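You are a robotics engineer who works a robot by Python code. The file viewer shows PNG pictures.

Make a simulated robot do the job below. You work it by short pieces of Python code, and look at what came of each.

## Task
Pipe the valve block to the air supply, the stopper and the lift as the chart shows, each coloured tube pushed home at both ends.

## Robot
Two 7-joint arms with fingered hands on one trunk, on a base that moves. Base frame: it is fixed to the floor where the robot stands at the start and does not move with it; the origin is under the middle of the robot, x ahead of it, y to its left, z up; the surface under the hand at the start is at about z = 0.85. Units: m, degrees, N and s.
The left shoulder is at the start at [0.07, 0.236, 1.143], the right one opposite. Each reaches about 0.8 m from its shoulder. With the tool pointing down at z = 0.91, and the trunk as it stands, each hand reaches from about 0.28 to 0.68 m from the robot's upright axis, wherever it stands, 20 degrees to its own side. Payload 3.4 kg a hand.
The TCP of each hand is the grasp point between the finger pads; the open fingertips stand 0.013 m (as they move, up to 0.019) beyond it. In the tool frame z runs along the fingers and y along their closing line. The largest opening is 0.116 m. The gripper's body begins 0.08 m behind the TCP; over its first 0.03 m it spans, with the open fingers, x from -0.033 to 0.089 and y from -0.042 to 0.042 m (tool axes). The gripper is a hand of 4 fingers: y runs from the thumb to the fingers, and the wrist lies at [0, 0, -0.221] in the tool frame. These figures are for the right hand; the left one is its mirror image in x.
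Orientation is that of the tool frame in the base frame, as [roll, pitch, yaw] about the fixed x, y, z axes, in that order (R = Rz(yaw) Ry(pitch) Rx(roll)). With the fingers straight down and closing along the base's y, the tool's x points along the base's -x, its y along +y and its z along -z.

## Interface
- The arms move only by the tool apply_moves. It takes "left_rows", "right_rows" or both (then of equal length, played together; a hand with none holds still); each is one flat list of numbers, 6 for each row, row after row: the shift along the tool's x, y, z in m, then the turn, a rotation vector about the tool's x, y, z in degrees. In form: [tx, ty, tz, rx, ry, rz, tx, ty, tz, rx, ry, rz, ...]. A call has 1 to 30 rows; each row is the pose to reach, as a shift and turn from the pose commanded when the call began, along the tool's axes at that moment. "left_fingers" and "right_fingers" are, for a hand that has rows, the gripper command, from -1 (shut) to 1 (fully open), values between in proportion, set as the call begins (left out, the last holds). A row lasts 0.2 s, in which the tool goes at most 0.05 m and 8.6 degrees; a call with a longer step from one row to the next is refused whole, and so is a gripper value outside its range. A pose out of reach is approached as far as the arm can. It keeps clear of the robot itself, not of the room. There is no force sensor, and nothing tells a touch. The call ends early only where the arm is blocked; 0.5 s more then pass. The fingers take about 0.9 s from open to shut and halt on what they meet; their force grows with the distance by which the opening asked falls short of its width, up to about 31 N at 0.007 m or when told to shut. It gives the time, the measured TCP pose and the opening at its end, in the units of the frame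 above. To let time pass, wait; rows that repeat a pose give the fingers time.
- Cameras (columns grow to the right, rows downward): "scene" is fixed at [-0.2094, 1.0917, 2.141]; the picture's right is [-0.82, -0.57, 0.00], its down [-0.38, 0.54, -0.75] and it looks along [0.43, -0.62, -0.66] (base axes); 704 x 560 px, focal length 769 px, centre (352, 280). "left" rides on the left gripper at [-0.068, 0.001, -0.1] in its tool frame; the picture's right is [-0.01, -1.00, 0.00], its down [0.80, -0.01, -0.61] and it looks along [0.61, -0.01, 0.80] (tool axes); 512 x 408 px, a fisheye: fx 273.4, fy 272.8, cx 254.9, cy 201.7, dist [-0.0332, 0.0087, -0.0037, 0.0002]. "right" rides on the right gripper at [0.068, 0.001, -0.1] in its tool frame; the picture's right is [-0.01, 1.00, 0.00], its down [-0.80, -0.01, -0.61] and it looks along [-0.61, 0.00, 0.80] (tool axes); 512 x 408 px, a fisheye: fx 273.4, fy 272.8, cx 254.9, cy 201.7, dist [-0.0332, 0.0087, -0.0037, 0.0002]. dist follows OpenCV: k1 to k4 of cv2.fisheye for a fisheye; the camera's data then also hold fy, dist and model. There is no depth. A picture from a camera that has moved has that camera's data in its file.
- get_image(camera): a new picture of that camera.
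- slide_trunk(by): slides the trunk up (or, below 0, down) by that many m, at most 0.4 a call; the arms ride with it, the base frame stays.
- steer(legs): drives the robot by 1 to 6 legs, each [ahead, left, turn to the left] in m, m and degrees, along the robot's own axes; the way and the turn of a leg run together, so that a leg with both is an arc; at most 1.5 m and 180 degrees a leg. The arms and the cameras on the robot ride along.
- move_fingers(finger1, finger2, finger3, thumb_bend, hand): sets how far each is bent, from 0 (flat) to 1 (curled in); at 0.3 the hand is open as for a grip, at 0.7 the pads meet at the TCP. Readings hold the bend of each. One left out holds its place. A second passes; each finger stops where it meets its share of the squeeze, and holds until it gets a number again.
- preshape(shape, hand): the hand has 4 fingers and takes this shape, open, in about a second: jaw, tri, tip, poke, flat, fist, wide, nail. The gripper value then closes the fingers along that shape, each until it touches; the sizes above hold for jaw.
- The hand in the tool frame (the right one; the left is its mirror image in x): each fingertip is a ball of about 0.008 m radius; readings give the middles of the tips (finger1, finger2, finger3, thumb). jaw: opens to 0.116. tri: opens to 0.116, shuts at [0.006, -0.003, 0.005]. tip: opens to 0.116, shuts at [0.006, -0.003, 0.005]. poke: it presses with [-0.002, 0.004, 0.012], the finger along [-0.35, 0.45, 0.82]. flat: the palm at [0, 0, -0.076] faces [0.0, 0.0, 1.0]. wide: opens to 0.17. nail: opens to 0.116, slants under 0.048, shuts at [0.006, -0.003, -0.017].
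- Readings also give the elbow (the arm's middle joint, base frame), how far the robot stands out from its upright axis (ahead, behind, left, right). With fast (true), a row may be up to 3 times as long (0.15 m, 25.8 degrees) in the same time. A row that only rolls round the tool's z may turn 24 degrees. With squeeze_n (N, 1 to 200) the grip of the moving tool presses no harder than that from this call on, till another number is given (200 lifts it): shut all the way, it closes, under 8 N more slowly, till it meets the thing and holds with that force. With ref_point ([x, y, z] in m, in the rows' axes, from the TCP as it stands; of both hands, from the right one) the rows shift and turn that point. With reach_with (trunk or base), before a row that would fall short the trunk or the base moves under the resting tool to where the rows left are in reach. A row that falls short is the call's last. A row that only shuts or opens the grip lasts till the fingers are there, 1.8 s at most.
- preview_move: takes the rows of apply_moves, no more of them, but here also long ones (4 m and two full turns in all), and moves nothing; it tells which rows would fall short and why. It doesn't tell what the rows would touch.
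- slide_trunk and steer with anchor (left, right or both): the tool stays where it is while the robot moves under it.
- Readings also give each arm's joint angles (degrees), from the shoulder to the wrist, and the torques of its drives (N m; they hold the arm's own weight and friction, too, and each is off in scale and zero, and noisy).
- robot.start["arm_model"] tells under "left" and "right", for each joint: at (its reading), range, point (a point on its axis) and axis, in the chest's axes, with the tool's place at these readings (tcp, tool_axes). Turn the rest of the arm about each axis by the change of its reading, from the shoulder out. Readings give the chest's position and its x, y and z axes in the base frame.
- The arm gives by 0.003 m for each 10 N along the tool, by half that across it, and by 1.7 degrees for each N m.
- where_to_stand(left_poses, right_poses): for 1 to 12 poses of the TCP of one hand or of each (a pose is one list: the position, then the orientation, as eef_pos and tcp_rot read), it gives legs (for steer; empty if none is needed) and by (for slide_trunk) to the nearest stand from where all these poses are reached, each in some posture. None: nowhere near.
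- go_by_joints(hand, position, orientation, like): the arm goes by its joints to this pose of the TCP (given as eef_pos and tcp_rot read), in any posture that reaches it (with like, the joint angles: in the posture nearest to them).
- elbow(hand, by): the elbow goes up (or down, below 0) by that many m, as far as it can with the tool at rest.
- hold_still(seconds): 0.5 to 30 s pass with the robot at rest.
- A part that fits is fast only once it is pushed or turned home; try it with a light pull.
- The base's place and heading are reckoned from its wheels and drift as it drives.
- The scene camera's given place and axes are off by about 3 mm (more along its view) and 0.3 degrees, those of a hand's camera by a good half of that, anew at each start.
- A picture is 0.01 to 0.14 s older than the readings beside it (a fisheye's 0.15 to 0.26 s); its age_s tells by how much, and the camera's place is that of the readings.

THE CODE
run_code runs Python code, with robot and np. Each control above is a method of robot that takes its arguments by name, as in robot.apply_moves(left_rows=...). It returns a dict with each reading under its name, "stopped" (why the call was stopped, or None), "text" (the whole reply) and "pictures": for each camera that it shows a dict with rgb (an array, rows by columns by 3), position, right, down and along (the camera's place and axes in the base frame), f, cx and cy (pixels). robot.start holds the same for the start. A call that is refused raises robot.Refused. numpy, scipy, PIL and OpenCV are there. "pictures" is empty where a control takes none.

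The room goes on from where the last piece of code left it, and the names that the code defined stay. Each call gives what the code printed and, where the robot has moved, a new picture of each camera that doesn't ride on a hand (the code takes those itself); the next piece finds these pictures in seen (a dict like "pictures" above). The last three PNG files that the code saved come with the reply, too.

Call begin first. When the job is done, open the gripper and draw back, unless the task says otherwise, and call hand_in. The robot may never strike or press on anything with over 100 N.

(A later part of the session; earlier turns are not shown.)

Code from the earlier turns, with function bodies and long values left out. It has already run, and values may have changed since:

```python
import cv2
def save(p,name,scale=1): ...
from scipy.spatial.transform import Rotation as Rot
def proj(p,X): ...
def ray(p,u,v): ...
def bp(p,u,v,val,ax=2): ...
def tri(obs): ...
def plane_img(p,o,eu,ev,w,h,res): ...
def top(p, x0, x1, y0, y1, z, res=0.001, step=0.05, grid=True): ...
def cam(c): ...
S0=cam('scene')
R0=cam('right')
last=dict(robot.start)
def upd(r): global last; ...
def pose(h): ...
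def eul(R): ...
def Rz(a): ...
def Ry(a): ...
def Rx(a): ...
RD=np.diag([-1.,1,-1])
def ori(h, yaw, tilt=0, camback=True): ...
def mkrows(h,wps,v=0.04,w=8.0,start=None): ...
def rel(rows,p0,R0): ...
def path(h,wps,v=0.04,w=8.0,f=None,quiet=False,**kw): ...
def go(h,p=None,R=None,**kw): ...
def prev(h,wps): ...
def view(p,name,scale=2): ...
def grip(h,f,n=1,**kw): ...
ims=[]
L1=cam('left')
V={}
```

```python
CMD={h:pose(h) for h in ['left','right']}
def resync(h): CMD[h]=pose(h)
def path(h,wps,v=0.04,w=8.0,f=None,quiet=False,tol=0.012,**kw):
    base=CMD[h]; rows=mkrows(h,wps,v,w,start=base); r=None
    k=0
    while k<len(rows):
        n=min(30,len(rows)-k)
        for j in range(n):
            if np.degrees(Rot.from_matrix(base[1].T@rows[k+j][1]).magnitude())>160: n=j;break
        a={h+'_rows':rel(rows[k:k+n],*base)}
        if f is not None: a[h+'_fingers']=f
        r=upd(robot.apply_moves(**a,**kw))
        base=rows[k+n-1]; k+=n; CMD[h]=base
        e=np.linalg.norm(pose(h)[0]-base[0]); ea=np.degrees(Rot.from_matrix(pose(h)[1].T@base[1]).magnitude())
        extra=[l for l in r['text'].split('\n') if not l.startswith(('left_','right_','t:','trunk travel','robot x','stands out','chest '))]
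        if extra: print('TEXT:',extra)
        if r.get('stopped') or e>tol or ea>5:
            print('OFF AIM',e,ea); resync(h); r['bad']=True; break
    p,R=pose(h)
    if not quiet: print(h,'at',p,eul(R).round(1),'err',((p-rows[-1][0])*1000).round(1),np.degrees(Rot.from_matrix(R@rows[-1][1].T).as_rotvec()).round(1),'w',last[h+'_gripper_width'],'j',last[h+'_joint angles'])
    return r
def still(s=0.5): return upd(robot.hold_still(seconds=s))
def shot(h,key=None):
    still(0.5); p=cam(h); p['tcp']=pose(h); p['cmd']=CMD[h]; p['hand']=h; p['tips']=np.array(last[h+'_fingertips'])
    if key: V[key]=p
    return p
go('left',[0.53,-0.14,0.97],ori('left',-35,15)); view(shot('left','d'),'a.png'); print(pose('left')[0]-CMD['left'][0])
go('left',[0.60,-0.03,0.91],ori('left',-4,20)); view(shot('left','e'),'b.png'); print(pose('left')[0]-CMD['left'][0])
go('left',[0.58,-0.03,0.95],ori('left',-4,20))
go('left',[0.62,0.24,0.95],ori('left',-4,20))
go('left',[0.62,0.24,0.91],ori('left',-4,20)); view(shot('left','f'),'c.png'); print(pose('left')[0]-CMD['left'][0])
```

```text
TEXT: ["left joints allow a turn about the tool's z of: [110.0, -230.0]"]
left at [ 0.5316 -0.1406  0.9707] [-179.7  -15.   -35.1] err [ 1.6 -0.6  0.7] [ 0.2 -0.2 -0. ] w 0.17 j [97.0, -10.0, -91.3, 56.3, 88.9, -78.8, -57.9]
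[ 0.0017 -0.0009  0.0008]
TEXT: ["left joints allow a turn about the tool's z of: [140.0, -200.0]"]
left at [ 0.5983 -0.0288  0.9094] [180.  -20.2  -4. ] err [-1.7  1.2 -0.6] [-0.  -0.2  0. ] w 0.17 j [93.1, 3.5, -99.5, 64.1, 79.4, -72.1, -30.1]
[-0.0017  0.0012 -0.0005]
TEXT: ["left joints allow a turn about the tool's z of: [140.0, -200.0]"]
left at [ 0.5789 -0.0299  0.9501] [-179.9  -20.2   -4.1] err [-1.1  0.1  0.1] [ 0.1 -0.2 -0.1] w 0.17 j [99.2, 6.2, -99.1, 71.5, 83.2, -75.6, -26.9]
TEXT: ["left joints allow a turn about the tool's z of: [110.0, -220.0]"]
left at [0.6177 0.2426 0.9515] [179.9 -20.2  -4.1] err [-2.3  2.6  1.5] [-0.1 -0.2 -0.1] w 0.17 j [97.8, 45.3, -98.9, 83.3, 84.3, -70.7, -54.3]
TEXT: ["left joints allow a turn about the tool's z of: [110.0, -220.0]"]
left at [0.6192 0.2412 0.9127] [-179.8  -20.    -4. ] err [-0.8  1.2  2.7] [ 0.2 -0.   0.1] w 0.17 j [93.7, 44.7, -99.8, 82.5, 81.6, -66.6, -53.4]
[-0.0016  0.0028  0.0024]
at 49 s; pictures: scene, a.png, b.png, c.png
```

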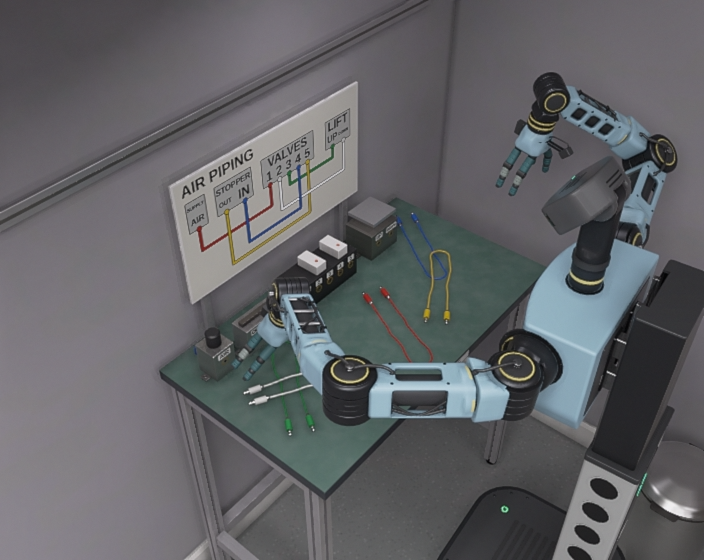

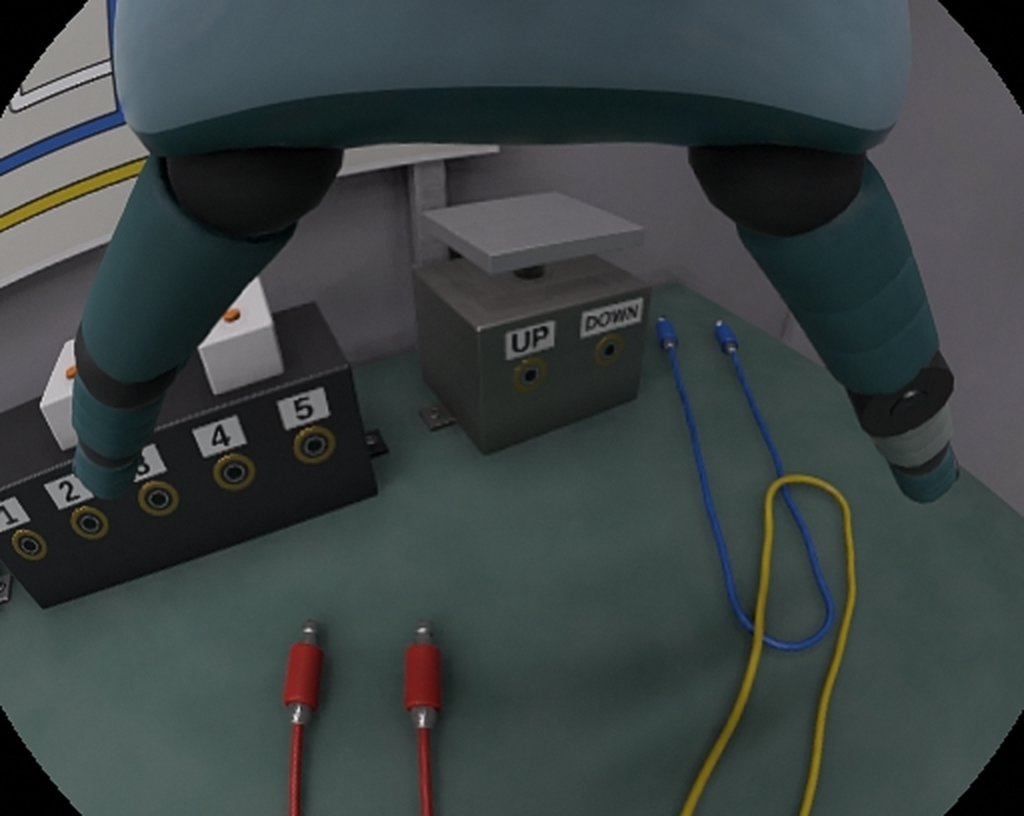

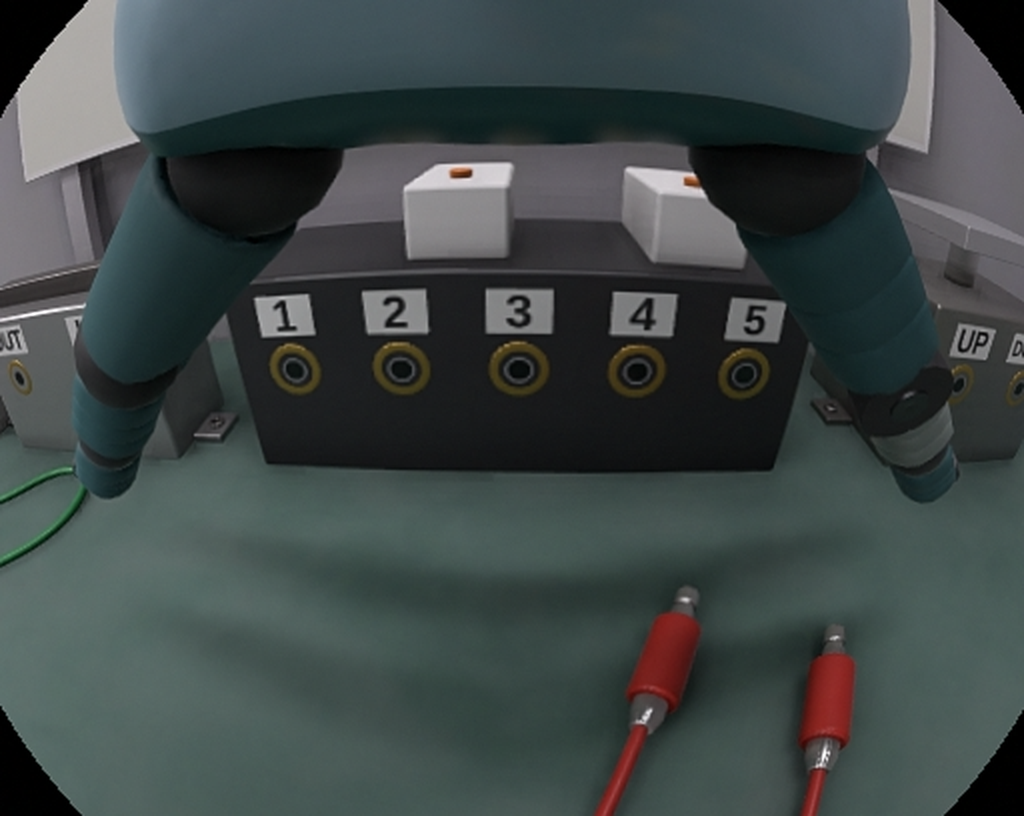

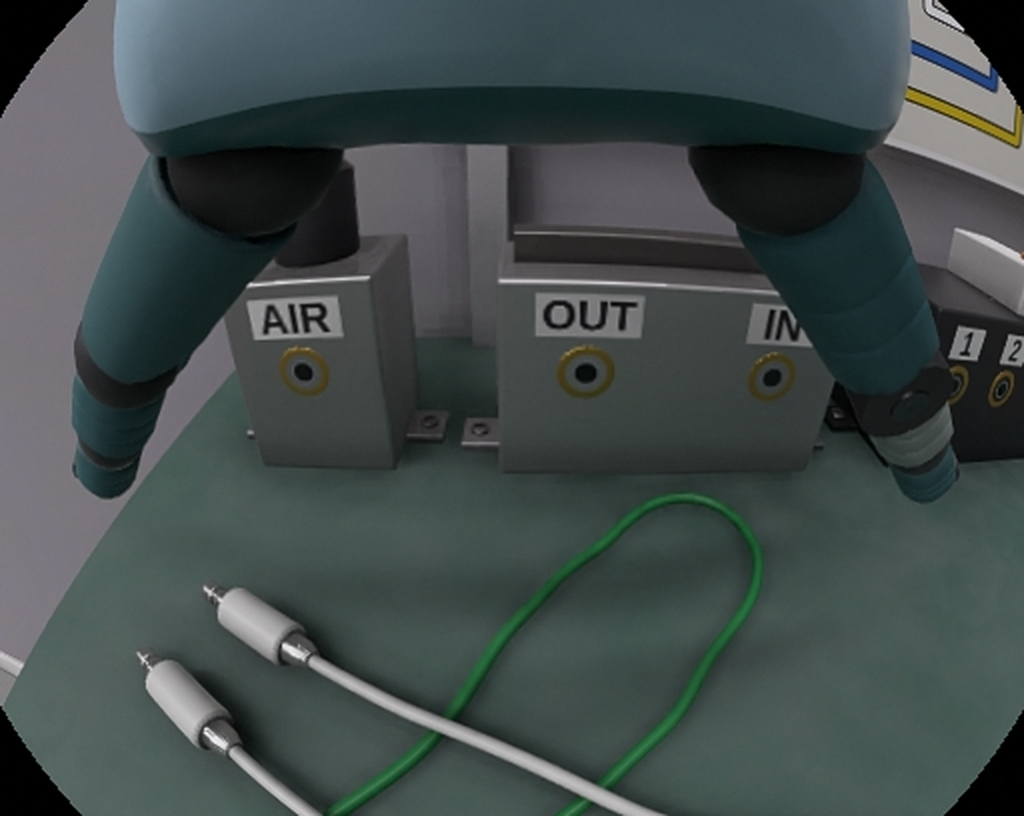

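```python
def raw(u,v): return 511-(u-0.5)/2, 407-(v-0.5)/2
O={'AIR':{'a':(385.5,388),'f':(303.5,372)},
'OUT':{'a':(590,389),'b':(278,405),'f':(585.5,372),'c':(50,430),'e':(20,378)},
'IN':{'a':(723,391),'b':(409,406),'f':(772,377)},
'1':{'b':(619,408),'c':(295,418),'d':(29,545),'e':(295,369)},
'2':{'b':(698,410),'c':(375.5,414),'d':(90,523),'e':(401,369),'f':(1001,388)},
'3':{'b':(770,410),'c':(461,410),'d':(158,498),'e':(519.5,369),'a':(960,397)},
'4':{'b':(832,410),'c':(547,406),'d':(234,472),'e':(636.5,371),'a':(993,398)},
'5':{'c':(630,402),'d':(314,444),'e':(744,373)},
'UP':{'c':(822,394),'d':(530,375),'b':(1000,412)},
'DOWN':{'d':(609,350),'e':(1019,388)},
'r1t':{'b':(868,548),'c':(586,567),'d':(311,624),'e':(688,590)},
'r1b':{'b':(867,621),'c':(556,657),'d':(298,724),'e':(641,728)},
'r2t':{'b':(940,569),'c':(694,594),'d':(424,624),'e':(836,629)},
'r2b':{'b':(945,639),'c':(677,685),'d':(424,727),'e':(820,769)},
'w1t':{'a':(328,549),'f':(207,590)},
'w1b':{'a':(413,591),'f':(312,659),'b':(119,573)},
'vbl':{'b':(564,472),'c':(275,482),'d':(44,607),'e':(267,463)},
'vbr':{'c':(661,464),'d':(376,494),'e':(773,469)},
'vtl':{'b':(569,344),'c':(236,358)},
'vtr':{'c':(687,338),'d':(350,363)},
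}
PT={}
for k,o in O.items():
    X,e=tri([(V[v],*raw(*uv)) for v,uv in o.items()]); PT[k]=X; print(k,X,[list(x) for x in e])
from scipy.optimize import least_squares
def adj(p,dt,dr):
    # correction in the camera's own axes
    M=np.stack([p['right'],p['down'],p['along']],1); M2=M@Rot.from_rotvec(dr).as_matrix()
    q=dict(p); q['position']=np.asarray(p['position'])+M@dt; q['right'],q['down'],q['along']=M2.T; return q
def BA(O,PT):
    ks=list(O); vs=sorted({v for o in O.values() for v in o})
    def unpack(x):
        return x[:6],x[6:6+6*len(vs)].reshape(-1,6),x[6+6*len(vs):].reshape(-1,3)
    def res(x):
        g,pv,X=unpack(x); r=[g[:3]/0.002,g[3:]/np.radians(0.2),(pv[:,:3]/0.0005).ravel(),(pv[:,3:]/np.radians(0.1)).ravel()]
        C={v:adj(V[v],g[:3]+pv[i,:3],g[3:]+pv[i,3:]) for i,v in enumerate(vs)}
        for i,k in enumerate(ks):
            for v,uv in O[k].items(): r.append((proj(C[v],X[i])-raw(*uv))/0.4)
        return np.concatenate(r)
    x0=np.concatenate([np.zeros(6+6*len(vs))]+[PT[k] for k in ks])
    s=least_squares(res,x0,x_scale=0.001,loss='soft_l1'); g,pv,X=unpack(s.x)
    print('g',g[:3]*1000,np.degrees(g[3:]),'rms',np.sqrt(np.mean(s.fun**2))); print(np.c_[pv[:,:3]*1000,np.degrees(pv[:,3:])].round(2))
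    return g,dict(zip(ks,X))
g,PB=BA(O,PT)
for k in PB: print(k,PB[k])
```

```text
AIR [0.6897 0.3131 0.8935] [[np.float64(0.1), np.float64(-0.4)], [np.float64(-0.2), np.float64(0.5)]]
OUT [0.6813 0.2136 0.894 ] [[np.float64(0.4), np.float64(-0.2)], [np.float64(-1.3), np.float64(-0.3)], [np.float64(0.2), np.float64(0.2)], [np.float64(0.3), np.float64(0.5)], [np.float64(0.5), np.float64(-0.2)]]
IN [0.6743 0.1449 0.8951] [[np.float64(-0.2), np.float64(0.0)], [np.float64(-0.0), np.float64(-0.5)], [np.float64(0.3), np.float64(0.5)]]
1 [0.6679 0.0446 0.894 ] [[np.float64(-0.3), np.float64(-0.7)], [np.float64(0.3), np.float64(0.7)], [np.float64(-0.1), np.float64(0.8)], [np.float64(0.4), np.float64(-0.9)]]
2 [0.6642 0.0046 0.8942] [[np.float64(-0.5), np.float64(-0.4)], [np.float64(0.2), np.float64(0.5)], [np.float64(0.3), np.float64(0.7)], [np.float64(0.1), np.float64(-0.6)], [np.float64(0.2), np.float64(-0.4)]]
3 [ 0.661  -0.0353  0.8943] [[np.float64(-0.2), np.float64(-0.8)], [np.float64(0.1), np.float64(0.6)], [np.float64(0.0), np.float64(0.6)], [np.float64(0.4), np.float64(-0.7)], [np.float64(0.0), np.float64(0.1)]]
4 [ 0.6581 -0.075   0.8942] [[np.float64(-0.2), np.float64(-1.2)], [np.float64(-0.0), np.float64(0.7)], [np.float64(0.2), np.float64(0.9)], [np.float64(0.2), np.float64(-0.7)], [np.float64(0.0), np.float64(0.1)]]
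5 [ 0.6543 -0.1148  0.8945] [[np.float64(-0.1), np.float64(0.4)], [np.float64(0.2), np.float64(0.5)], [np.float64(0.0), np.float64(-1.2)]]
UP [ 0.6452 -0.2285  0.8945] [[np.float64(0.0), np.float64(0.6)], [np.float64(0.3), np.float64(1.4)], [np.float64(0.1), np.float64(-1.6)]]
DOWN [ 0.6394 -0.2787  0.8951] [[np.float64(0.2), np.float64(0.8)], [np.float64(-0.0), np.float64(-0.9)]]
r1t [ 0.5919 -0.08    0.8573] [[np.float64(-0.0), np.float64(-0.6)], [np.float64(-0.3), np.float64(1.0)], [np.float64(0.6), np.float64(1.2)], [np.float64(0.2), np.float64(-2.2)]]
r1b [ 0.5515 -0.0575  0.8572] [[np.float64(-0.0), np.float64(-1.0)], [np.float64(0.3), np.float64(0.6)], [np.float64(0.3), np.float64(0.9)], [np.float64(-0.5), np.float64(-0.4)]]
r2t [ 0.5679 -0.1217  0.8575] [[np.float64(0.0), np.float64(-0.5)], [np.float64(-0.3), np.float64(1.3)], [np.float64(0.5), np.float64(0.8)], [np.float64(0.3), np.float64(-2.1)]]
r2b [ 0.5284 -0.0995  0.8575] [[np.float64(-0.0), np.float64(-0.8)], [np.float64(-0.1), np.float64(0.3)], [np.float64(0.5), np.float64(1.0)], [np.float64(-0.0), np.float64(-0.4)]]
w1t [0.6183 0.338  0.8569] [[np.float64(-0.1), np.float64(-0.8)], [np.float64(0.0), np.float64(1.1)]]
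w1b [0.5945 0.2969 0.8591] [[np.float64(-0.7), np.float64(-0.4)], [np.float64(1.1), np.float64(0.4)], [np.float64(-0.1), np.float64(0.2)]]
vbl [0.672  0.0683 0.8491] [[np.float64(-0.0), np.float64(-0.7)], [np.float64(0.1), np.float64(0.3)], [np.float64(0.3), np.float64(0.5)], [np.float64(-0.3), np.float64(-0.2)]]
vbr [ 0.6511 -0.1379  0.8524] [[np.float64(0.0), np.float64(-0.2)], [np.float64(-0.1), np.float64(0.6)], [np.float64(0.3), np.float64(-0.5)]]
vtl [0.6783 0.0694 0.9243] [[np.float64(-0.1), np.float64(-0.4)], [np.float64(0.1), np.float64(0.4)]]
vtr [ 0.6606 -0.1417  0.9241] [[np.float64(0.4), np.float64(0.1)], [np.float64(-0.4), np.float64(-0.0)]]
g [ 0.7238 -0.5066 -0.7996] [-0.0482 -0.0348  0.0724] rms 0.6191067670882401
[[ 0.01 -0.15 -0.2   0.02 -0.01 -0.1 ]
 [-0.39 -0.35  0.54  0.04 -0.08  0.1 ]
 [ 0.07  0.27 -0.13 -0.03  0.   -0.02]
 [ 0.13  0.11 -0.02 -0.03  0.02 -0.03]
 [-0.02 -0.31 -0.11  0.01  0.05  0.  ]
 [ 0.18  0.39  0.03 -0.03  0.01  0.1 ]]
AIR [0.6874 0.3133 0.8948]
OUT [0.6807 0.2142 0.8942]
IN [0.6745 0.1448 0.8945]
1 [0.6664 0.045  0.8947]
2 [0.6631 0.0053 0.8945]
3 [ 0.6595 -0.0346  0.895 ]
4 [ 0.6565 -0.074   0.8949]
5 [ 0.6529 -0.1137  0.8954]
UP [ 0.6423 -0.2258  0.896 ]
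DOWN [ 0.6378 -0.2765  0.8959]
r1t [ 0.5906 -0.0789  0.858 ]
r1b [ 0.5504 -0.0564  0.8578]
r2t [ 0.5668 -0.1205  0.8582]
r2b [ 0.5274 -0.0983  0.858 ]
w1t [0.6168 0.3383 0.8582]
w1b [0.5952 0.2983 0.8574]
vbl [0.6703 0.0686 0.8503]
vbr [ 0.6492 -0.1364  0.8538]
vtl [0.6761 0.0696 0.9252]
vtr [ 0.6567 -0.1394  0.9268]
at 49 s; pictures: none, as the robot has not moved
```

```python
GL=g.copy()
def C(p): return adj(p,GL[:3],GL[3:]) if p.get('hand','left')=='left' else adj(p,GR[:3],GR[3:])
GR=np.zeros(6)
YAW=-4.8; AX=Rz(YAW)@[1,0,0]; LAT=Rz(YAW)@[0,1,0]; UP=np.array([0,0,1.])
PORT={k:PB[k].copy() for k in ['AIR','OUT','IN','1','2','3','4','5','UP','DOWN']}
for k in PORT: print(k,(PORT[k]@AX).round(4),(PORT[k]@LAT).round(4),PORT[k][2].round(4))
a=top(C(V['f']),0.55,0.64,0.27,0.37,0.858,res=0.00015,step=0.01)
b=top(C(V['d']),0.51,0.60,-0.14,-0.04,0.858,res=0.00015,step=0.01)
n=min(len(a),len(b)); save(np.hstack([a[:n],b[:n]]),'a.png')
def face(p,P,half=0.02,res=0.0001):
    n=int(2*half/res); return plane_img(p,P+half*LAT+half*UP,-LAT,-UP,n,n,res)
save(np.hstack([face(C(V['e']),PORT['3']),face(C(V['f']),PORT['OUT']),face(C(V['c']),PORT['3'])]),'b.png')
```

```text
AIR 0.6588 0.3697 0.8948
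OUT 0.6604 0.2704 0.8942
IN 0.66 0.2007 0.8945
1 0.6603 0.1006 0.8947
2 0.6604 0.0607 0.8945
3 0.6601 0.0207 0.895
4 0.6604 -0.0188 0.8949
5 0.6602 -0.0586 0.8954
UP 0.659 -0.1713 0.896
DOWN 0.6587 -0.2221 0.8959
at 49 s; pictures: a.png, b.png
```

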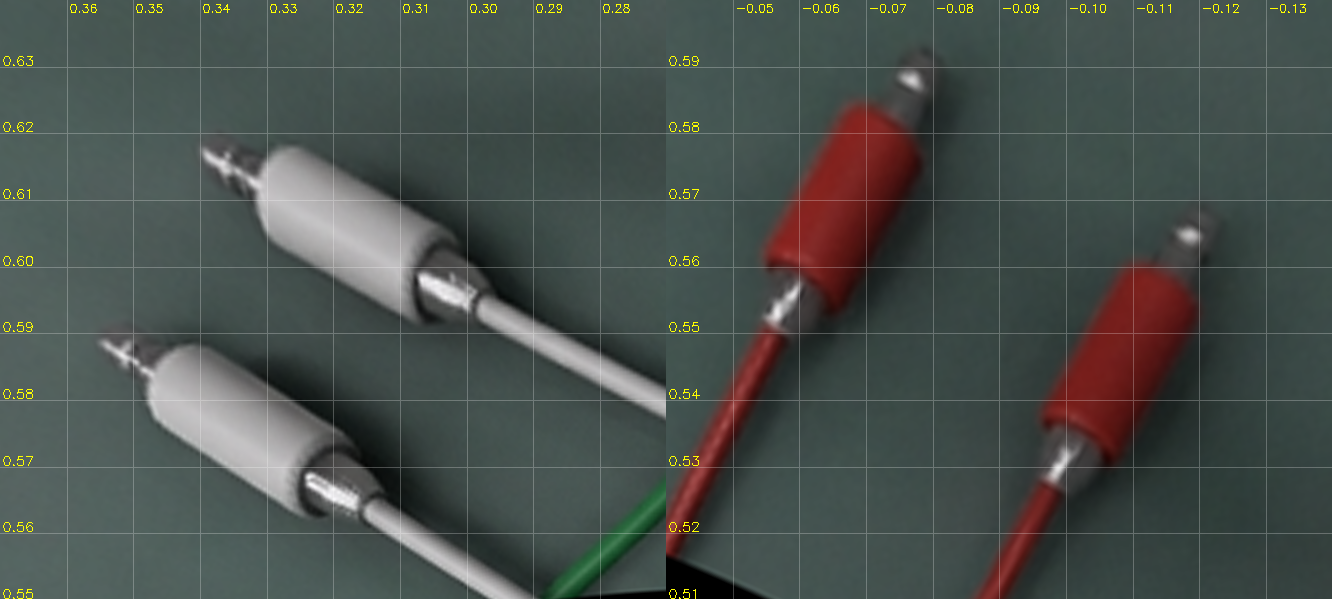

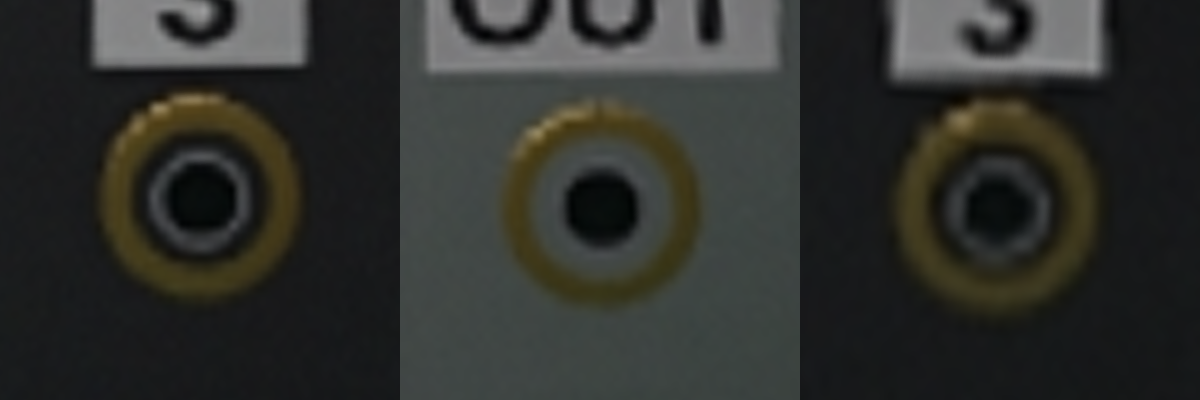

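```python
_old=path
def clean(r): return [l for l in r['text'].split('\n') if not l.startswith(('left_','right_','t:','trunk travel','robot x','stands out','chest ')) and 'joints allow a turn' not in l]
def path(h,wps,v=0.04,w=8.0,f=None,quiet=False,tol=0.012,**kw):
    base=CMD[h]; rows=mkrows(h,wps,v,w,start=base); r=None
    k=0
    while k<len(rows):
        n=min(30,len(rows)-k)
        for j in range(n):
            if np.degrees(Rot.from_matrix(base[1].T@rows[k+j][1]).magnitude())>160: n=j;break
        a={h+'_rows':rel(rows[k:k+n],*base)}
        if f is not None: a[h+'_fingers']=f
        r=upd(robot.apply_moves(**a,**kw))
        base=rows[k+n-1]; k+=n; CMD[h]=base
        e=np.linalg.norm(pose(h)[0]-base[0]); ea=np.degrees(Rot.from_matrix(pose(h)[1].T@base[1]).magnitude())
        extra=clean(r)
        if extra: print('TEXT:',extra)
        if r.get('stopped') or e>tol or ea>5:
            print('OFF AIM',e,ea); resync(h); r['bad']=True; break
    p,R=pose(h)
    if not quiet: print(h,'at',p,eul(R).round(1),'err',((p-rows[-1][0])*1000).round(1),np.degrees(Rot.from_matrix(R@rows[-1][1].T).as_rotvec()).round(1),'w',last[h+'_gripper_width'],'j',last[h+'_joint angles'])
    return r
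go('left',[0.55,0.28,1.0],ori('left',-4,5))
go('left',[0.40,0.33,1.0],ori('left',-105,5))
p=shot('left','back'); save(np.ascontiguousarray(p['rgb'][::-1,::-1]),'a.png',2)
upd(robot.preshape(shape='jaw',hand='left'))
for b in [0,0.15,0.3,0.45,0.55,0.62]:
    r=upd(robot.move_fingers(hand='left',finger1=b,thumb_bend=b,finger2=0.6,finger3=0.6)); print(b,r['left_fingertips'],r['left_bend'],r['left_gripper_width'])
upd(robot.preshape(shape='wide',hand='left'))
```

```text
left at [0.5489 0.2817 0.9998] [-179.7   -5.1   -4. ] err [-1.1  1.7 -0.2] [ 0.3 -0.1  0. ] w 0.17 j [105.6, 50.2, -97.9, 84.5, 96.7, -90.6, -60.1]
left at [0.3992 0.3298 1.0003] [-180.    -4.9 -105.1] err [-0.8 -0.2  0.3] [ 0.1 -0.  -0.1] w 0.17 j [103.3, 80.1, -90.0, 115.1, 102.2, -99.0, -158.5]
0 [[-0.0187, 0.0921, -0.0116], [0.0186, 0.0277, 0.0068], [0.0198, -0.0273, 0.0075], [-0.0184, -0.0916, -0.0109]] [0.01, 0.56, 0.57, 0.0] 0.1689
0.15 [[-0.0191, 0.0806, -0.0036], [0.0192, 0.0223, 0.0046], [0.0185, -0.0237, 0.0046], [-0.0189, -0.0798, -0.0024]] [0.15, 0.6, 0.6, 0.15] 0.1445
0.3 [[-0.0198, 0.0659, 0.0045], [0.0192, 0.0223, 0.0046], [0.0185, -0.0237, 0.0046], [-0.019, -0.0659, 0.0052]] [0.3, 0.6, 0.6, 0.3] 0.1175
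0.45 [[-0.0186, 0.0462, 0.0053], [0.0192, 0.0223, 0.0046], [0.0185, -0.0237, 0.0046], [-0.0184, -0.0442, 0.005]] [0.44, 0.6, 0.6, 0.45] 0.0755
0.55 [[-0.0188, 0.0309, 0.0052], [0.0192, 0.0223, 0.0046], [0.0185, -0.0237, 0.0046], [-0.0187, -0.0303, 0.005]] [0.55, 0.6, 0.6, 0.55] 0.0446
0.62 [[-0.0189, 0.0198, 0.0049], [0.0192, 0.0223, 0.0046], [0.0185, -0.0237, 0.0046], [-0.0191, -0.0199, 0.0048]] [0.62, 0.6, 0.6, 0.62] 0.0248
at 62 s; pictures: scene, a.png
```

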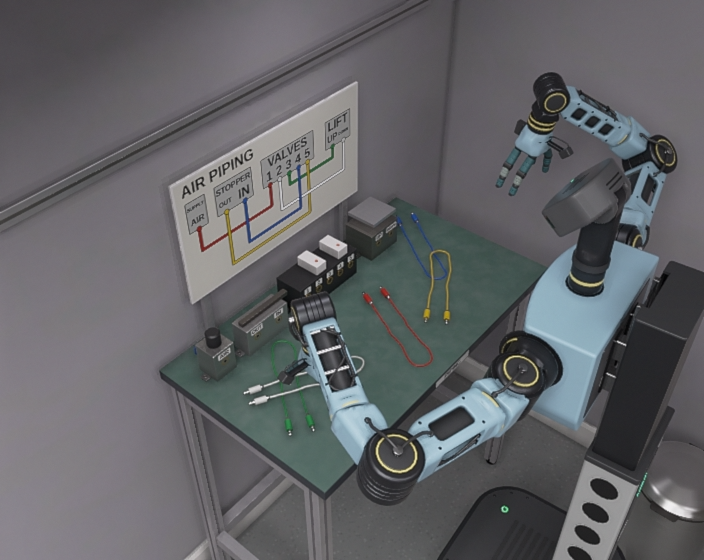

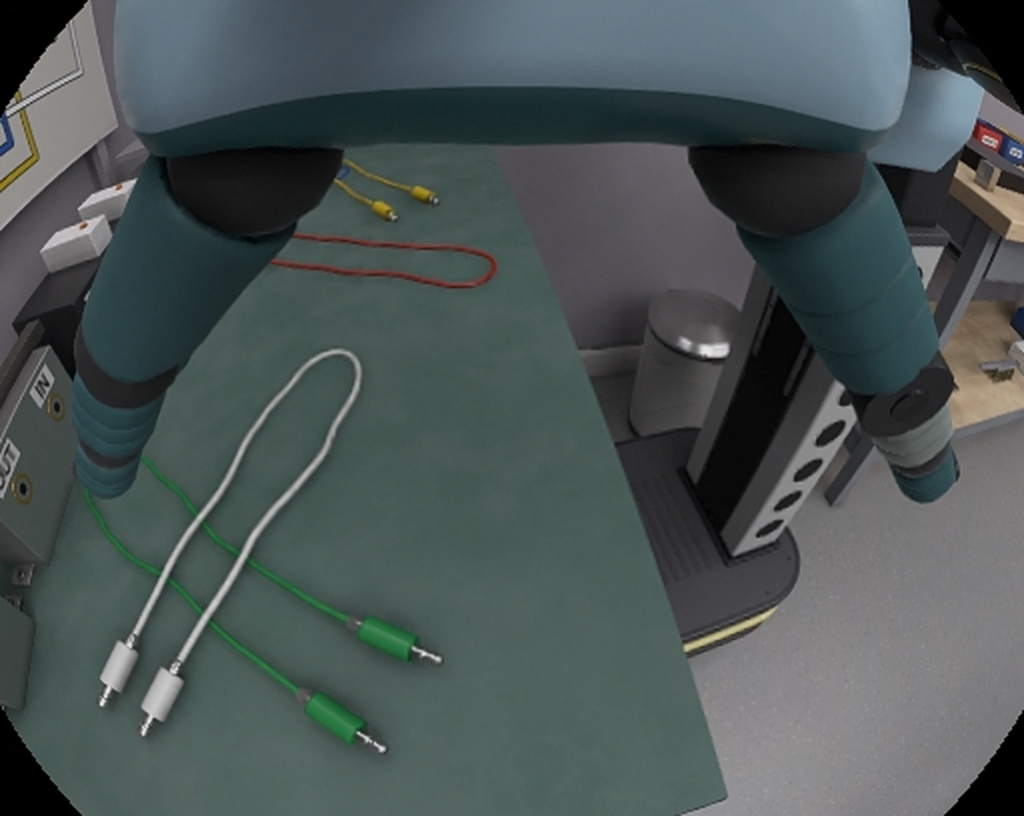

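```python
print('trunk bottom',bp(C(V['back']),*raw(930,168),0.14,ax=1))
print('base front',[bp(R0,u/2,v/2,0.2) for u,v in [(440,10),(545,28),(648,5)]])
print('legs',bp(S0,492,462,0.0), bp(S0,320,497,0.85),bp(S0,543,265,0.85))
go('left',[0.42,0.26,1.03],ori('left',-5,5))
go('right',[0.40,-0.25,1.04],ori('right',-5,5))
r=upd(robot.steer(legs=[[0.09,0,0]])); print(r['text'])
still(1.0); resync('left'); resync('right')
```

```text
trunk bottom [-0.0117  0.14    0.9948]
base front [array([ 0.1817, -0.1795,  0.2   ]), array([0.2243, 0.0152, 0.2   ]), array([0.1609, 0.2101, 0.2   ])]
legs [ 0.2866 -0.4279  0.    ] [0.3239 0.4381 0.85  ] [ 0.2644 -0.4525  0.85  ]
left at [0.4187 0.2608 1.0313] [-179.8   -5.2   -5.1] err [-1.3  0.8  1.3] [ 0.2 -0.2 -0.1] w 0.1679 j [112.7, 67.9, -94.6, 118.5, 101.5, -96.9, -44.1]
right at [ 0.3996 -0.2508  1.0401] [-179.6    5.   175. ] err [-0.4 -0.8  0.1] [-0.4  0.  -0. ] w 0.1154 j [140.0, 64.4, -121.9, 122.3, 109.8, -89.3, -32.6]
t: 68.5
left_eef_pos: [0.5112, 0.2619, 1.03]
left_tcp_rot: [-179.7, -5.0, -5.3]
left_gripper_width: 0.1679
left_shape: wide
left_bend: [0.0, 0.0, 0.0, 0.07]
left_fingertips: [[-0.0189, 0.095, -0.0139], [0.0187, 0.0951, -0.0145], [0.0187, -0.094, -0.0137], [-0.0192, -0.0914, -0.0118]]
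left_joint angles: [112.6, 67.9, -94.6, 118.5, 101.5, -96.8, -44.3]
left_joint torques: [11.02, -1.83, 6.88, -1.1, 0.09, -0.06, 0.01]
left_elbow: [0.2794, 0.4772, 1.1911]
right_eef_pos: [0.4922, -0.2497, 1.0385]
right_tcp_rot: [-179.6, 4.9, 175.0]
right_gripper_width: 0.1154
right_shape: jaw
right_bend: [0.3, 0.3, 0.3, 0.3]
right_fingertips: [[0.0186, 0.0659, 0.0053], [-0.0189, 0.0659, 0.0053], [-0.0197, -0.0657, 0.0052], [0.0189, -0.0659, 0.004]]
right_joint angles: [139.8, 64.4, -121.9, 122.2, 109.7, -89.1, -32.7]
right_joint torques: [7.05, -2.24, 5.65, -2.01, 0.01, -0.19, 0.03]
right_elbow: [0.261, -0.4717, 1.2386]
trunk travel left (down, up): [-0.649, 0.291]
robot x, y, heading: [0.0911, 0.0012, 0.2]
stands out: [0.456, 0.263, 0.545, 0.544]
chest position: [0.0954, 0.0009, 1.1428]
chest axes: [[1.0, -0.0007, -0.0038], [0.0007, 1.0, -0.0001], [0.0038, 0.0001, 1.0]]
at 69 s; pictures: scene
```

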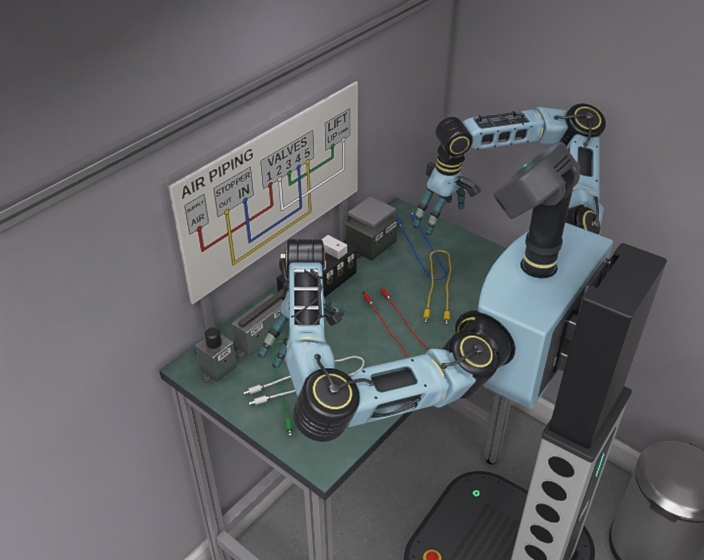

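```python
def findport(p,P,half=0.018,res=0.0002,search=0.006):
    im=face(p,P,half,res).astype(np.float32); n=im.shape[0]
    gold=(im[...,0]+im[...,1])/2-im[...,2]; lum=im.mean(2)
    m=int(0.0115/res); yy,xx=np.mgrid[-m:m+1,-m:m+1]; rr=np.hypot(xx,yy)*res
    T=np.exp(-((rr-0.0085)/0.0016)**2).astype(np.float32)
    s=cv2.matchTemplate(gold,T,cv2.TM_CCOEFF_NORMED); _,sc,_,loc=cv2.minMaxLoc(s)
    cu,cv=loc[0]+m,loc[1]+m
    m2=int(0.005/res); yy,xx=np.mgrid[-m2:m2+1,-m2:m2+1]; rr=np.hypot(xx,yy)*res
    T2=(1/(1+np.exp(-(rr-0.0036)/0.0004))).astype(np.float32); M=(rr<=0.005).astype(np.float32); T2=(T2-(T2*M).sum()/M.sum())*M
    s2=cv2.filter2D(lum,-1,T2); k=int(0.0015/res)
    w=s2[cv-k:cv+k+1,cu-k:cu+k+1]; j=np.unravel_index(w.argmax(),w.shape); hv,hu=cv-k+j[0],cu-k+j[1]
    def sub(a,b,c): return 0.5*(a-c)/(a-2*b+c) if a-2*b+c<0 else 0
    hu2=hu+np.clip(sub(*s2[hv,hu-1:hu+2]),-1,1); hv2=hv+np.clip(sub(*s2[hv-1:hv+2,hu]),-1,1)
    f=lambda u,v:P+half*LAT+half*UP-LAT*u*res-UP*v*res
    return f(hu2,hv2),f(cu,cv),sc
upd(robot.preshape(shape='wide',hand='right'))
W=[]
go('right',[0.45,-0.30,1.04],ori('right',-5,5),quiet=True)
for pos,yw,tl in [([0.60,0.27,0.93],-5,10),([0.62,0.24,0.93],20,0),([0.58,0.20,0.93],-30,10),([0.58,0.10,0.92],-5,20),([0.60,0.0,0.93],-5,0),([0.56,-0.02,0.92],-30,15),([0.56,0.0,0.93],25,10)]:
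    go('left',pos,ori('left',yw,tl)); W.append(shot('left'))
go('left',[0.48,0.28,1.0],ori('left',-5,5))
for pos,yw,tl in [([0.56,-0.25,0.93],-5,10),([0.56,-0.20,0.93],-30,5),([0.54,-0.25,0.92],25,10),([0.58,-0.08,0.93],-5,0),([0.56,-0.08,0.92],25,20),([0.57,0.03,0.93],30,15),([0.55,-0.05,0.93],-25,10)]:
    go('right',pos,ori('right',yw,tl)); W.append(shot('right'))
go('right',[0.46,-0.26,1.0],ori('right',-5,5))
OB=[]
for i,p in enumerate(W):
    s=''
    for k in PORT:
        q=C(p); uv=proj(q,PORT[k])
        if 20<uv[0]<490 and 20<uv[1]<330:
            hc,rc,sc=findport(q,PORT[k])
            if sc>0.7: OB.append((i,k,proj(q,hc))); s+=' %s(%.1f,%.1f|%.1f,%.1f)'%(k,(hc-PORT[k])@LAT*1000,(hc-PORT[k])[2]*1000,(rc-PORT[k])@LAT*1000,(rc-PORT[k])[2]*1000)
    print(i,p['hand'],s)
view(W[7],'a.png');view(W[10],'b.png')
```

```text
left at [0.6009 0.2692 0.9313] [180.   -9.7  -5.2] err [ 0.9 -0.8  1.3] [ 0.   0.3 -0.2] w 0.1679 j [99.0, 60.1, -99.5, 103.8, 87.8, -79.6, -51.4]
left at [0.6202 0.237  0.9305] [179.9   0.   20.1] err [ 0.2 -3.   0.5] [-0.1 -0.   0.1] w 0.1679 j [99.5, 46.3, -100.8, 87.6, 96.8, -86.2, -29.5]
left at [0.5803 0.198  0.9293] [179.9 -10.1 -30.1] err [ 0.3 -2.  -0.7] [-0.1 -0.  -0.1] w 0.1679 j [98.1, 55.0, -98.3, 108.5, 89.9, -77.5, -66.5]
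left at [0.58   0.0992 0.921 ] [179.9 -20.   -5. ] err [ 0.  -0.8  1. ] [-0.1  0.  -0. ] w 0.1679 j [97.5, 39.4, -100.9, 113.7, 73.5, -75.2, -17.4]
left at [0.5994 0.0005 0.9314] [-179.8    0.1   -4.9] err [-0.6  0.5  1.4] [0.2 0.1 0.1] w 0.1679 j [94.0, 10.7, -93.9, 74.1, 94.6, -88.1, -31.7]
left at [ 0.5611 -0.0203  0.9208] [180.  -14.8 -30.2] err [ 1.1 -0.3  0.8] [ 0.1  0.2 -0.2] w 0.1679 j [95.2, 19.9, -96.5, 100.3, 82.2, -75.0, -38.2]
left at [ 0.5606 -0.0005  0.9299] [180.  -10.1  25.1] err [ 0.6 -0.5 -0.1] [ 0.  -0.1  0.1] w 0.1679 j [96.6, 14.0, -96.5, 92.7, 86.2, -87.1, 13.9]
left at [0.4782 0.2801 0.9975] [179.5  -5.2  -5.1] err [-1.8  0.1 -2.5] [-0.5 -0.2 -0.1] w 0.1679 j [102.1, 77.7, -87.7, 127.4, 97.2, -95.6, -44.9]
right at [ 0.5612 -0.248   0.9289] [-179.8    9.9  175. ] err [ 1.2  2.  -1.1] [-0.2  0.1 -0. ] w 0.1689 j [120.0, 58.2, -123.9, 114.7, 92.2, -71.5, -32.1]
right at [ 0.5603 -0.1989  0.9294] [-179.9    5.1  150.1] err [ 0.3  1.1 -0.6] [-0.1 -0.   0.1] w 0.1689 j [116.5, 46.4, -120.2, 108.8, 98.8, -74.6, -2.9]
right at [ 0.5412 -0.2492  0.9179] [ 179.8    9.8 -154.9] err [ 1.2  0.8 -2.1] [0.1 0.3 0.1] w 0.1689 j [117.7, 65.1, -122.4, 118.5, 92.6, -69.6, -64.6]
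right at [ 0.5809 -0.0795  0.9246] [179.9  -0.1 174.9] err [ 0.9  0.5 -5.4] [ 0.1  0.1 -0.1] w 0.169 j [110.6, 23.9, -115.3, 91.3, 109.1, -73.8, -24.5]
right at [ 0.5606 -0.0803  0.9174] [ 179.9   19.7 -155.1] err [ 0.6 -0.3 -2.6] [-0.   0.3 -0.1] w 0.169 j [114.8, 36.3, -119.2, 116.8, 84.7, -56.9, -33.9]
right at [0.5688 0.0274 0.9269] [-180.    14.7 -150.2] err [-1.2 -2.6 -3.1] [-0.1  0.3 -0.2] w 0.1691 j [109.7, 14.1, -111.2, 96.4, 96.2, -62.7, -39.5]
right at [ 0.5503 -0.0504  0.929 ] [179.9  10.  154.9] err [ 0.3 -0.4 -1. ] [ 0.1 -0.  -0.1] w 0.1691 j [116.0, 19.4, -116.9, 102.8, 100.8, -70.5, 12.3]
right at [ 0.4633 -0.2625  0.9985] [-179.9    5.   175.2] err [ 3.3 -2.5 -1.5] [-0.1  0.   0.2] w 0.1691 j [136.0, 73.2, -122.4, 131.2, 102.7, -88.6, -30.6]
0 left  AIR(1.6,-0.6|1.6,-0.2) OUT(1.1,-0.8|1.2,-0.4) IN(1.0,-0.6|1.2,-0.4)
1 left  AIR(0.1,1.5|-0.2,2.0) OUT(0.8,1.4|0.8,1.8) IN(1.2,2.3|1.2,2.4)
2 left  OUT(1.8,1.4|1.8,1.8) IN(2.2,1.4|2.4,1.6) 1(3.1,1.1|3.4,1.2)
3 left  OUT(-0.1,-0.0|-0.2,0.2) IN(-0.4,-0.1|-0.4,0.2) 1(0.6,-0.5|0.8,-0.2) 2(0.7,-0.2|1.0,0.0) 3(1.3,-0.4|1.8,-0.4)
4 left  OUT(-1.9,2.1|-2.2,2.6) 1(-0.2,2.5|-0.2,3.0) 2(0.3,2.8|0.4,3.2) 3(0.9,2.7|1.0,3.2) 4(1.1,2.8|1.4,3.2) UP(4.7,3.6|5.2,3.8)
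5 left  1(1.4,2.0|1.4,2.4) 2(1.6,2.2|1.6,2.6) 3(1.9,2.0|2.0,2.4) 4(1.7,2.0|2.0,2.2) 5(2.2,1.6|2.4,2.0)
6 left  IN(-2.5,1.1|-2.8,1.2) 1(-0.8,0.9|-0.8,1.4) 2(-0.4,1.3|-0.4,1.6) 3(0.1,1.3|0.2,1.6) 4(0.3,1.4|0.4,1.8)
7 right  UP(-0.4,1.3|-0.2,1.8) DOWN(-0.8,1.8|-0.6,2.2)
8 right  5(0.5,0.9|0.4,1.2) UP(1.0,1.8|1.2,2.2) DOWN(1.2,2.4|1.6,2.6)
9 right  5(-2.5,1.9|-2.8,2.4) UP(-2.8,2.3|-2.8,2.6) DOWN(-2.7,2.7|-2.6,3.0)
10 right  2(1.0,1.7|0.8,2.2) 3(1.1,1.5|1.2,2.2) 4(1.2,1.7|1.2,2.0) 5(1.4,1.4|1.6,1.8)
11 right  1(0.4,-0.8|-0.2,-0.2) 2(0.2,-0.3|-0.0,0.2) 3(0.3,-0.4|0.2,0.0) 4(0.2,-0.2|0.2,0.2) 5(0.4,-0.4|0.4,0.0) UP(1.2,0.0|1.2,0.6)
12 right  OUT(-1.1,1.4|-1.4,1.8) IN(-1.6,1.5|-1.8,2.0) 1(-0.1,1.5|0.0,1.8) 2(0.4,1.7|0.4,2.2) 3(0.9,1.6|1.0,2.0) 5(1.9,1.4|2.0,1.8)
13 right  2(1.2,0.6|1.2,1.2) 3(1.1,0.6|1.4,1.0) 4(0.9,0.7|1.0,1.0) 5(1.0,0.3|1.2,1.0)
at 106 s; pictures: scene, a.png, b.png
```

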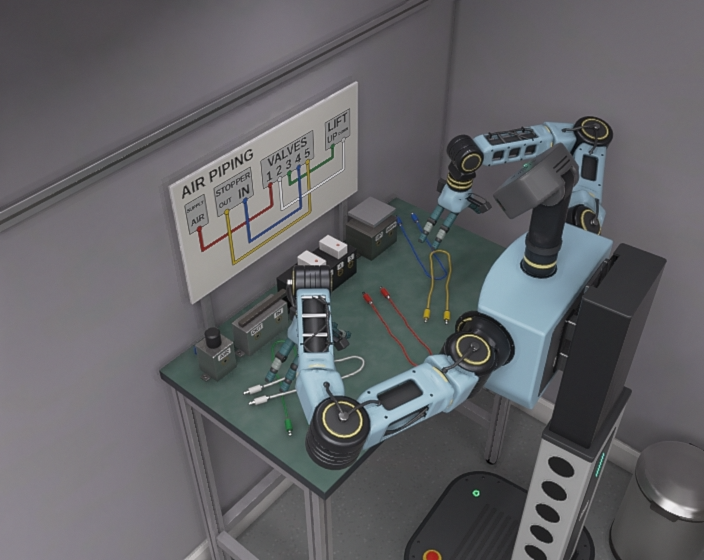

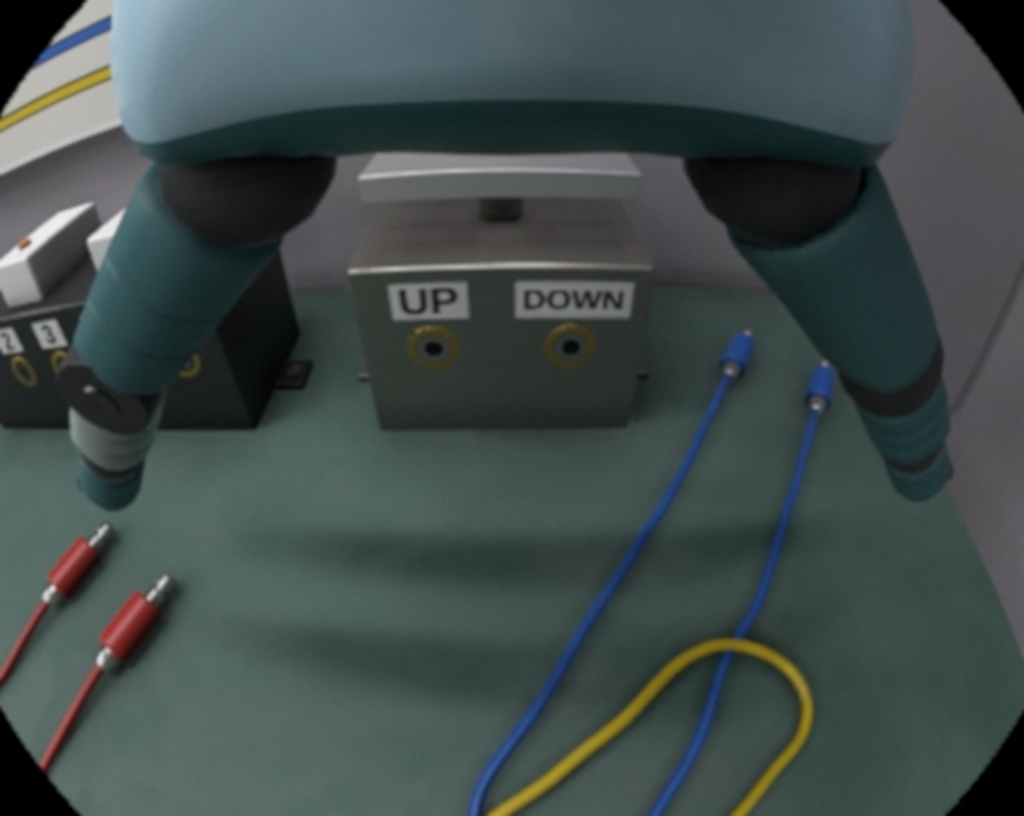

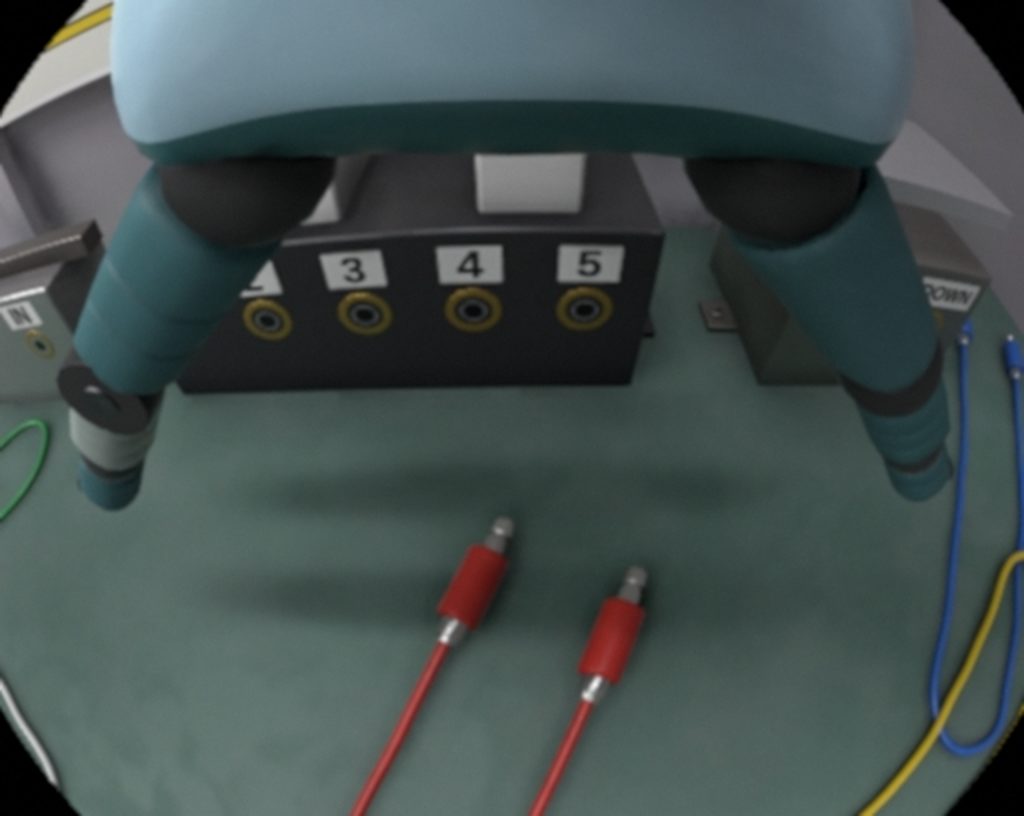

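```python
ks=list(PORT)
def unpack(x): return x[:6],x[6:12],x[12:15],x[15:25],x[25:].reshape(-1,6)
def ppos(f,l,k):
    a=Rz(np.degrees(f[0])); return a@np.array([f[1],l[ks.index(k)],0])+[0,0,f[2]]
def res(x):
    gl,gr,f,l,pv=unpack(x)
    r=[gl[:3]/0.002,gl[3:]/np.radians(0.2),gr[:3]/0.002,gr[3:]/np.radians(0.2),(pv[:,:3]/0.0007).ravel(),(pv[:,3:]/np.radians(0.12)).ravel()]
    Cs=[adj(p,(gl if p['hand']=='left' else gr)[:3]+pv[i,:3],(gl if p['hand']=='left' else gr)[3:]+pv[i,3:]) for i,p in enumerate(W)]
    for i,k,uv in OB: r.append((proj(Cs[i],ppos(f,l,k))-uv)/0.2)
    return np.concatenate(r)
x0=np.concatenate([np.zeros(12),[np.radians(YAW),0.66,0.895],[PORT[k]@LAT for k in ks],np.zeros(6*len(W))])
s=least_squares(res,x0,x_scale=0.001,loss='soft_l1'); gl,gr,f,l,pv=unpack(s.x)
print(gl[:3]*1000,np.degrees(gl[3:]),gr[:3]*1000,np.degrees(gr[3:]),np.degrees(f[0]),f[1:],l,np.diff(l),np.sqrt(np.mean(s.fun[-2*len(OB):]**2)))
print(np.c_[pv[:,:3]*1000,np.degrees(pv[:,3:])].round(2))
GL=gl.copy();GR=gr.copy();YAW=np.degrees(f[0]);AX=Rz(YAW)@[1,0,0]; LAT=Rz(YAW)@[0,1,0]
PORT={k:ppos(f,l,k) for k in ks}; print(PORT)
# camera in tool frame
for p in W:
    P,R=p['tcp']; print(p['hand'],(R.T@(p['position']-P)*1000).round(1),(R.T@p['along']).round(4),(R.T@p['right']).round(4))
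```

```text
[ 1.5854 -0.2713 -0.1863] [-0.2021  0.0868  0.0145] [0.9599 0.9137 0.838 ] [-0.005  -0.0054  0.    ] -4.491099699347055 [0.663 0.895] [ 0.369   0.2691  0.1992  0.0994  0.0595  0.0195 -0.0204 -0.0604 -0.1744 -0.2267] [-0.0999 -0.0699 -0.0998 -0.0399 -0.04   -0.04   -0.0399 -0.114  -0.0522] 0.2596848284531506
[[-0.25  0.93 -0.11 -0.07 -0.01  0.02]
 [-0.18  0.12  0.14 -0.04 -0.01  0.17]
 [-0.5  -0.47 -0.06  0.03 -0.04 -0.04]
 [ 0.59  0.52 -0.31 -0.05  0.03 -0.05]
 [ 0.36 -0.48  0.08  0.04  0.08 -0.02]
 [-0.06 -0.84  0.69  0.07 -0.02 -0.02]
 [ 0.27  0.21 -0.32 -0.04  0.03  0.01]
 [-0.41  0.18  0.32 -0.02 -0.04  0.01]
 [ 0.16 -0.08 -0.12  0.02  0.03  0.02]
 [ 0.03 -0.42 -0.06  0.06 -0.01 -0.02]
 [-0.16  0.03  0.16 -0.   -0.02 -0.05]
 [-0.31  0.6  -0.18 -0.1  -0.03  0.05]
 [ 0.23 -0.19 -0.43  0.02  0.02 -0.01]
 [ 0.7   0.07  0.43  0.    0.05  0.  ]]
{'AIR': array([0.6898, 0.3159, 0.895 ]), 'OUT': array([0.682 , 0.2163, 0.895 ]), 'IN': array([0.6766, 0.1467, 0.895 ]), '1': array([0.6687, 0.0472, 0.895 ]), '2': array([0.6656, 0.0074, 0.895 ]), '3': array([ 0.6625, -0.0325,  0.895 ]), '4': array([ 0.6594, -0.0723,  0.895 ]), '5': array([ 0.6562, -0.1121,  0.895 ]), 'UP': array([ 0.6473, -0.2258,  0.895 ]), 'DOWN': array([ 0.6432, -0.2779,  0.895 ])}
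left [-69.    0.8 -99.2] [ 0.6062 -0.005   0.7953] [-0.0104 -0.9999  0.0016]
left [ -68.2   -0.5 -101. ] [ 0.6059 -0.0046  0.7956] [-0.0095 -0.9999  0.0015]
left [ -67.2   -0.3 -100.9] [ 0.6072 -0.0085  0.7945] [-0.0111 -1.     -0.0022]
left [-68.5   1.4 -98.5] [ 0.6077 -0.0091  0.7942] [-0.011 -1.    -0.003]
left [ -67.5    0.9 -100. ] [ 0.6082 -0.0033  0.7937] [-0.0068 -0.9999  0.001 ]
left [ -68.6    1.  -102.5] [ 0.6079 -0.0056  0.794 ] [-0.0092 -1.     -0.0001]
left [-67.6   0.5 -99.9] [ 0.6073 -0.0047  0.7944] [-0.0082 -1.      0.0005]
right [  69.5    0.3 -101.7] [-0.6074 -0.0044  0.7944] [-0.0086  1.     -0.0011]
right [  68.6    0.9 -100.2] [-0.6061 -0.0072  0.7953] [-0.0098  0.9999  0.0015]
right [  68.1   -0.4 -101.6] [-0.6063 -0.0045  0.7952] [-0.0095  0.9999 -0.0016]
right [  69.4    0.5 -101.7] [-0.6058 -0.008   0.7956] [-0.0104  0.9999  0.0021]
right [  68.1    1.5 -101.3] [-0.604  -0.0072  0.7969] [-0.0097  1.      0.0016]
right [  66.5    1.  -100.7] [-0.6061 -0.0047  0.7953] [-0.0099  0.9999 -0.0016]
right [  68.3   -0.3 -100.7] [-0.6067 -0.0065  0.7948] [-0.0094  1.      0.0009]
at 106 s; pictures: none, as the robot has not moved
```

```python
go('right',[0.46,-0.33,1.03],ori('right',-5,5),quiet=True)
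go('left',[0.53,0.0,0.96],ori('left',-30,0))
go('left',[0.60,-0.06,0.90],ori('left',-30,0)); p1=shot('left','r1')
go('left',[0.59,-0.02,0.93],ori('left',-5,0),quiet=True)
go('left',[0.56,-0.075,0.90],ori('left',-105,0)); p2=shot('left','r2')
view(p1,'a.png'); save(np.ascontiguousarray(p2['rgb'][::-1,::-1]),'b.png',2)
a=top(C(p1),0.52,0.61,-0.14,-0.04,0.857,res=0.00015,step=0.01)
b=top(C(p2),0.52,0.61,-0.14,-0.04,0.857,res=0.00015,step=0.01)
save(np.hstack([a,b]),'c.png')
```

```text
left at [ 0.5278 -0.0003  0.9608] [179.9   0.1 -30.2] err [-2.2 -0.3  0.8] [-0.   0.1 -0.2] w 0.1679 j [98.9, 17.3, -92.8, 94.1, 98.6, -89.2, -43.6]
left at [ 0.5963 -0.0591  0.9047] [179.9   0.1 -29.2] err [-3.7  0.9  4.7] [-0.   0.1  0.8] w 0.1679 j [91.2, -2.1, -95.5, 60.9, 93.9, -85.8, -56.3]
left at [ 0.5575 -0.0746  0.9059] [-177.4   -0.5 -104.3] err [-2.5  0.4  5.9] [-1.1 -2.4  0.7] w 0.17 j [90.6, 0.7, -94.9, 74.0, 90.1, -83.7, -120.9]
at 116 s; pictures: scene, a.png, b.png, c.png
```

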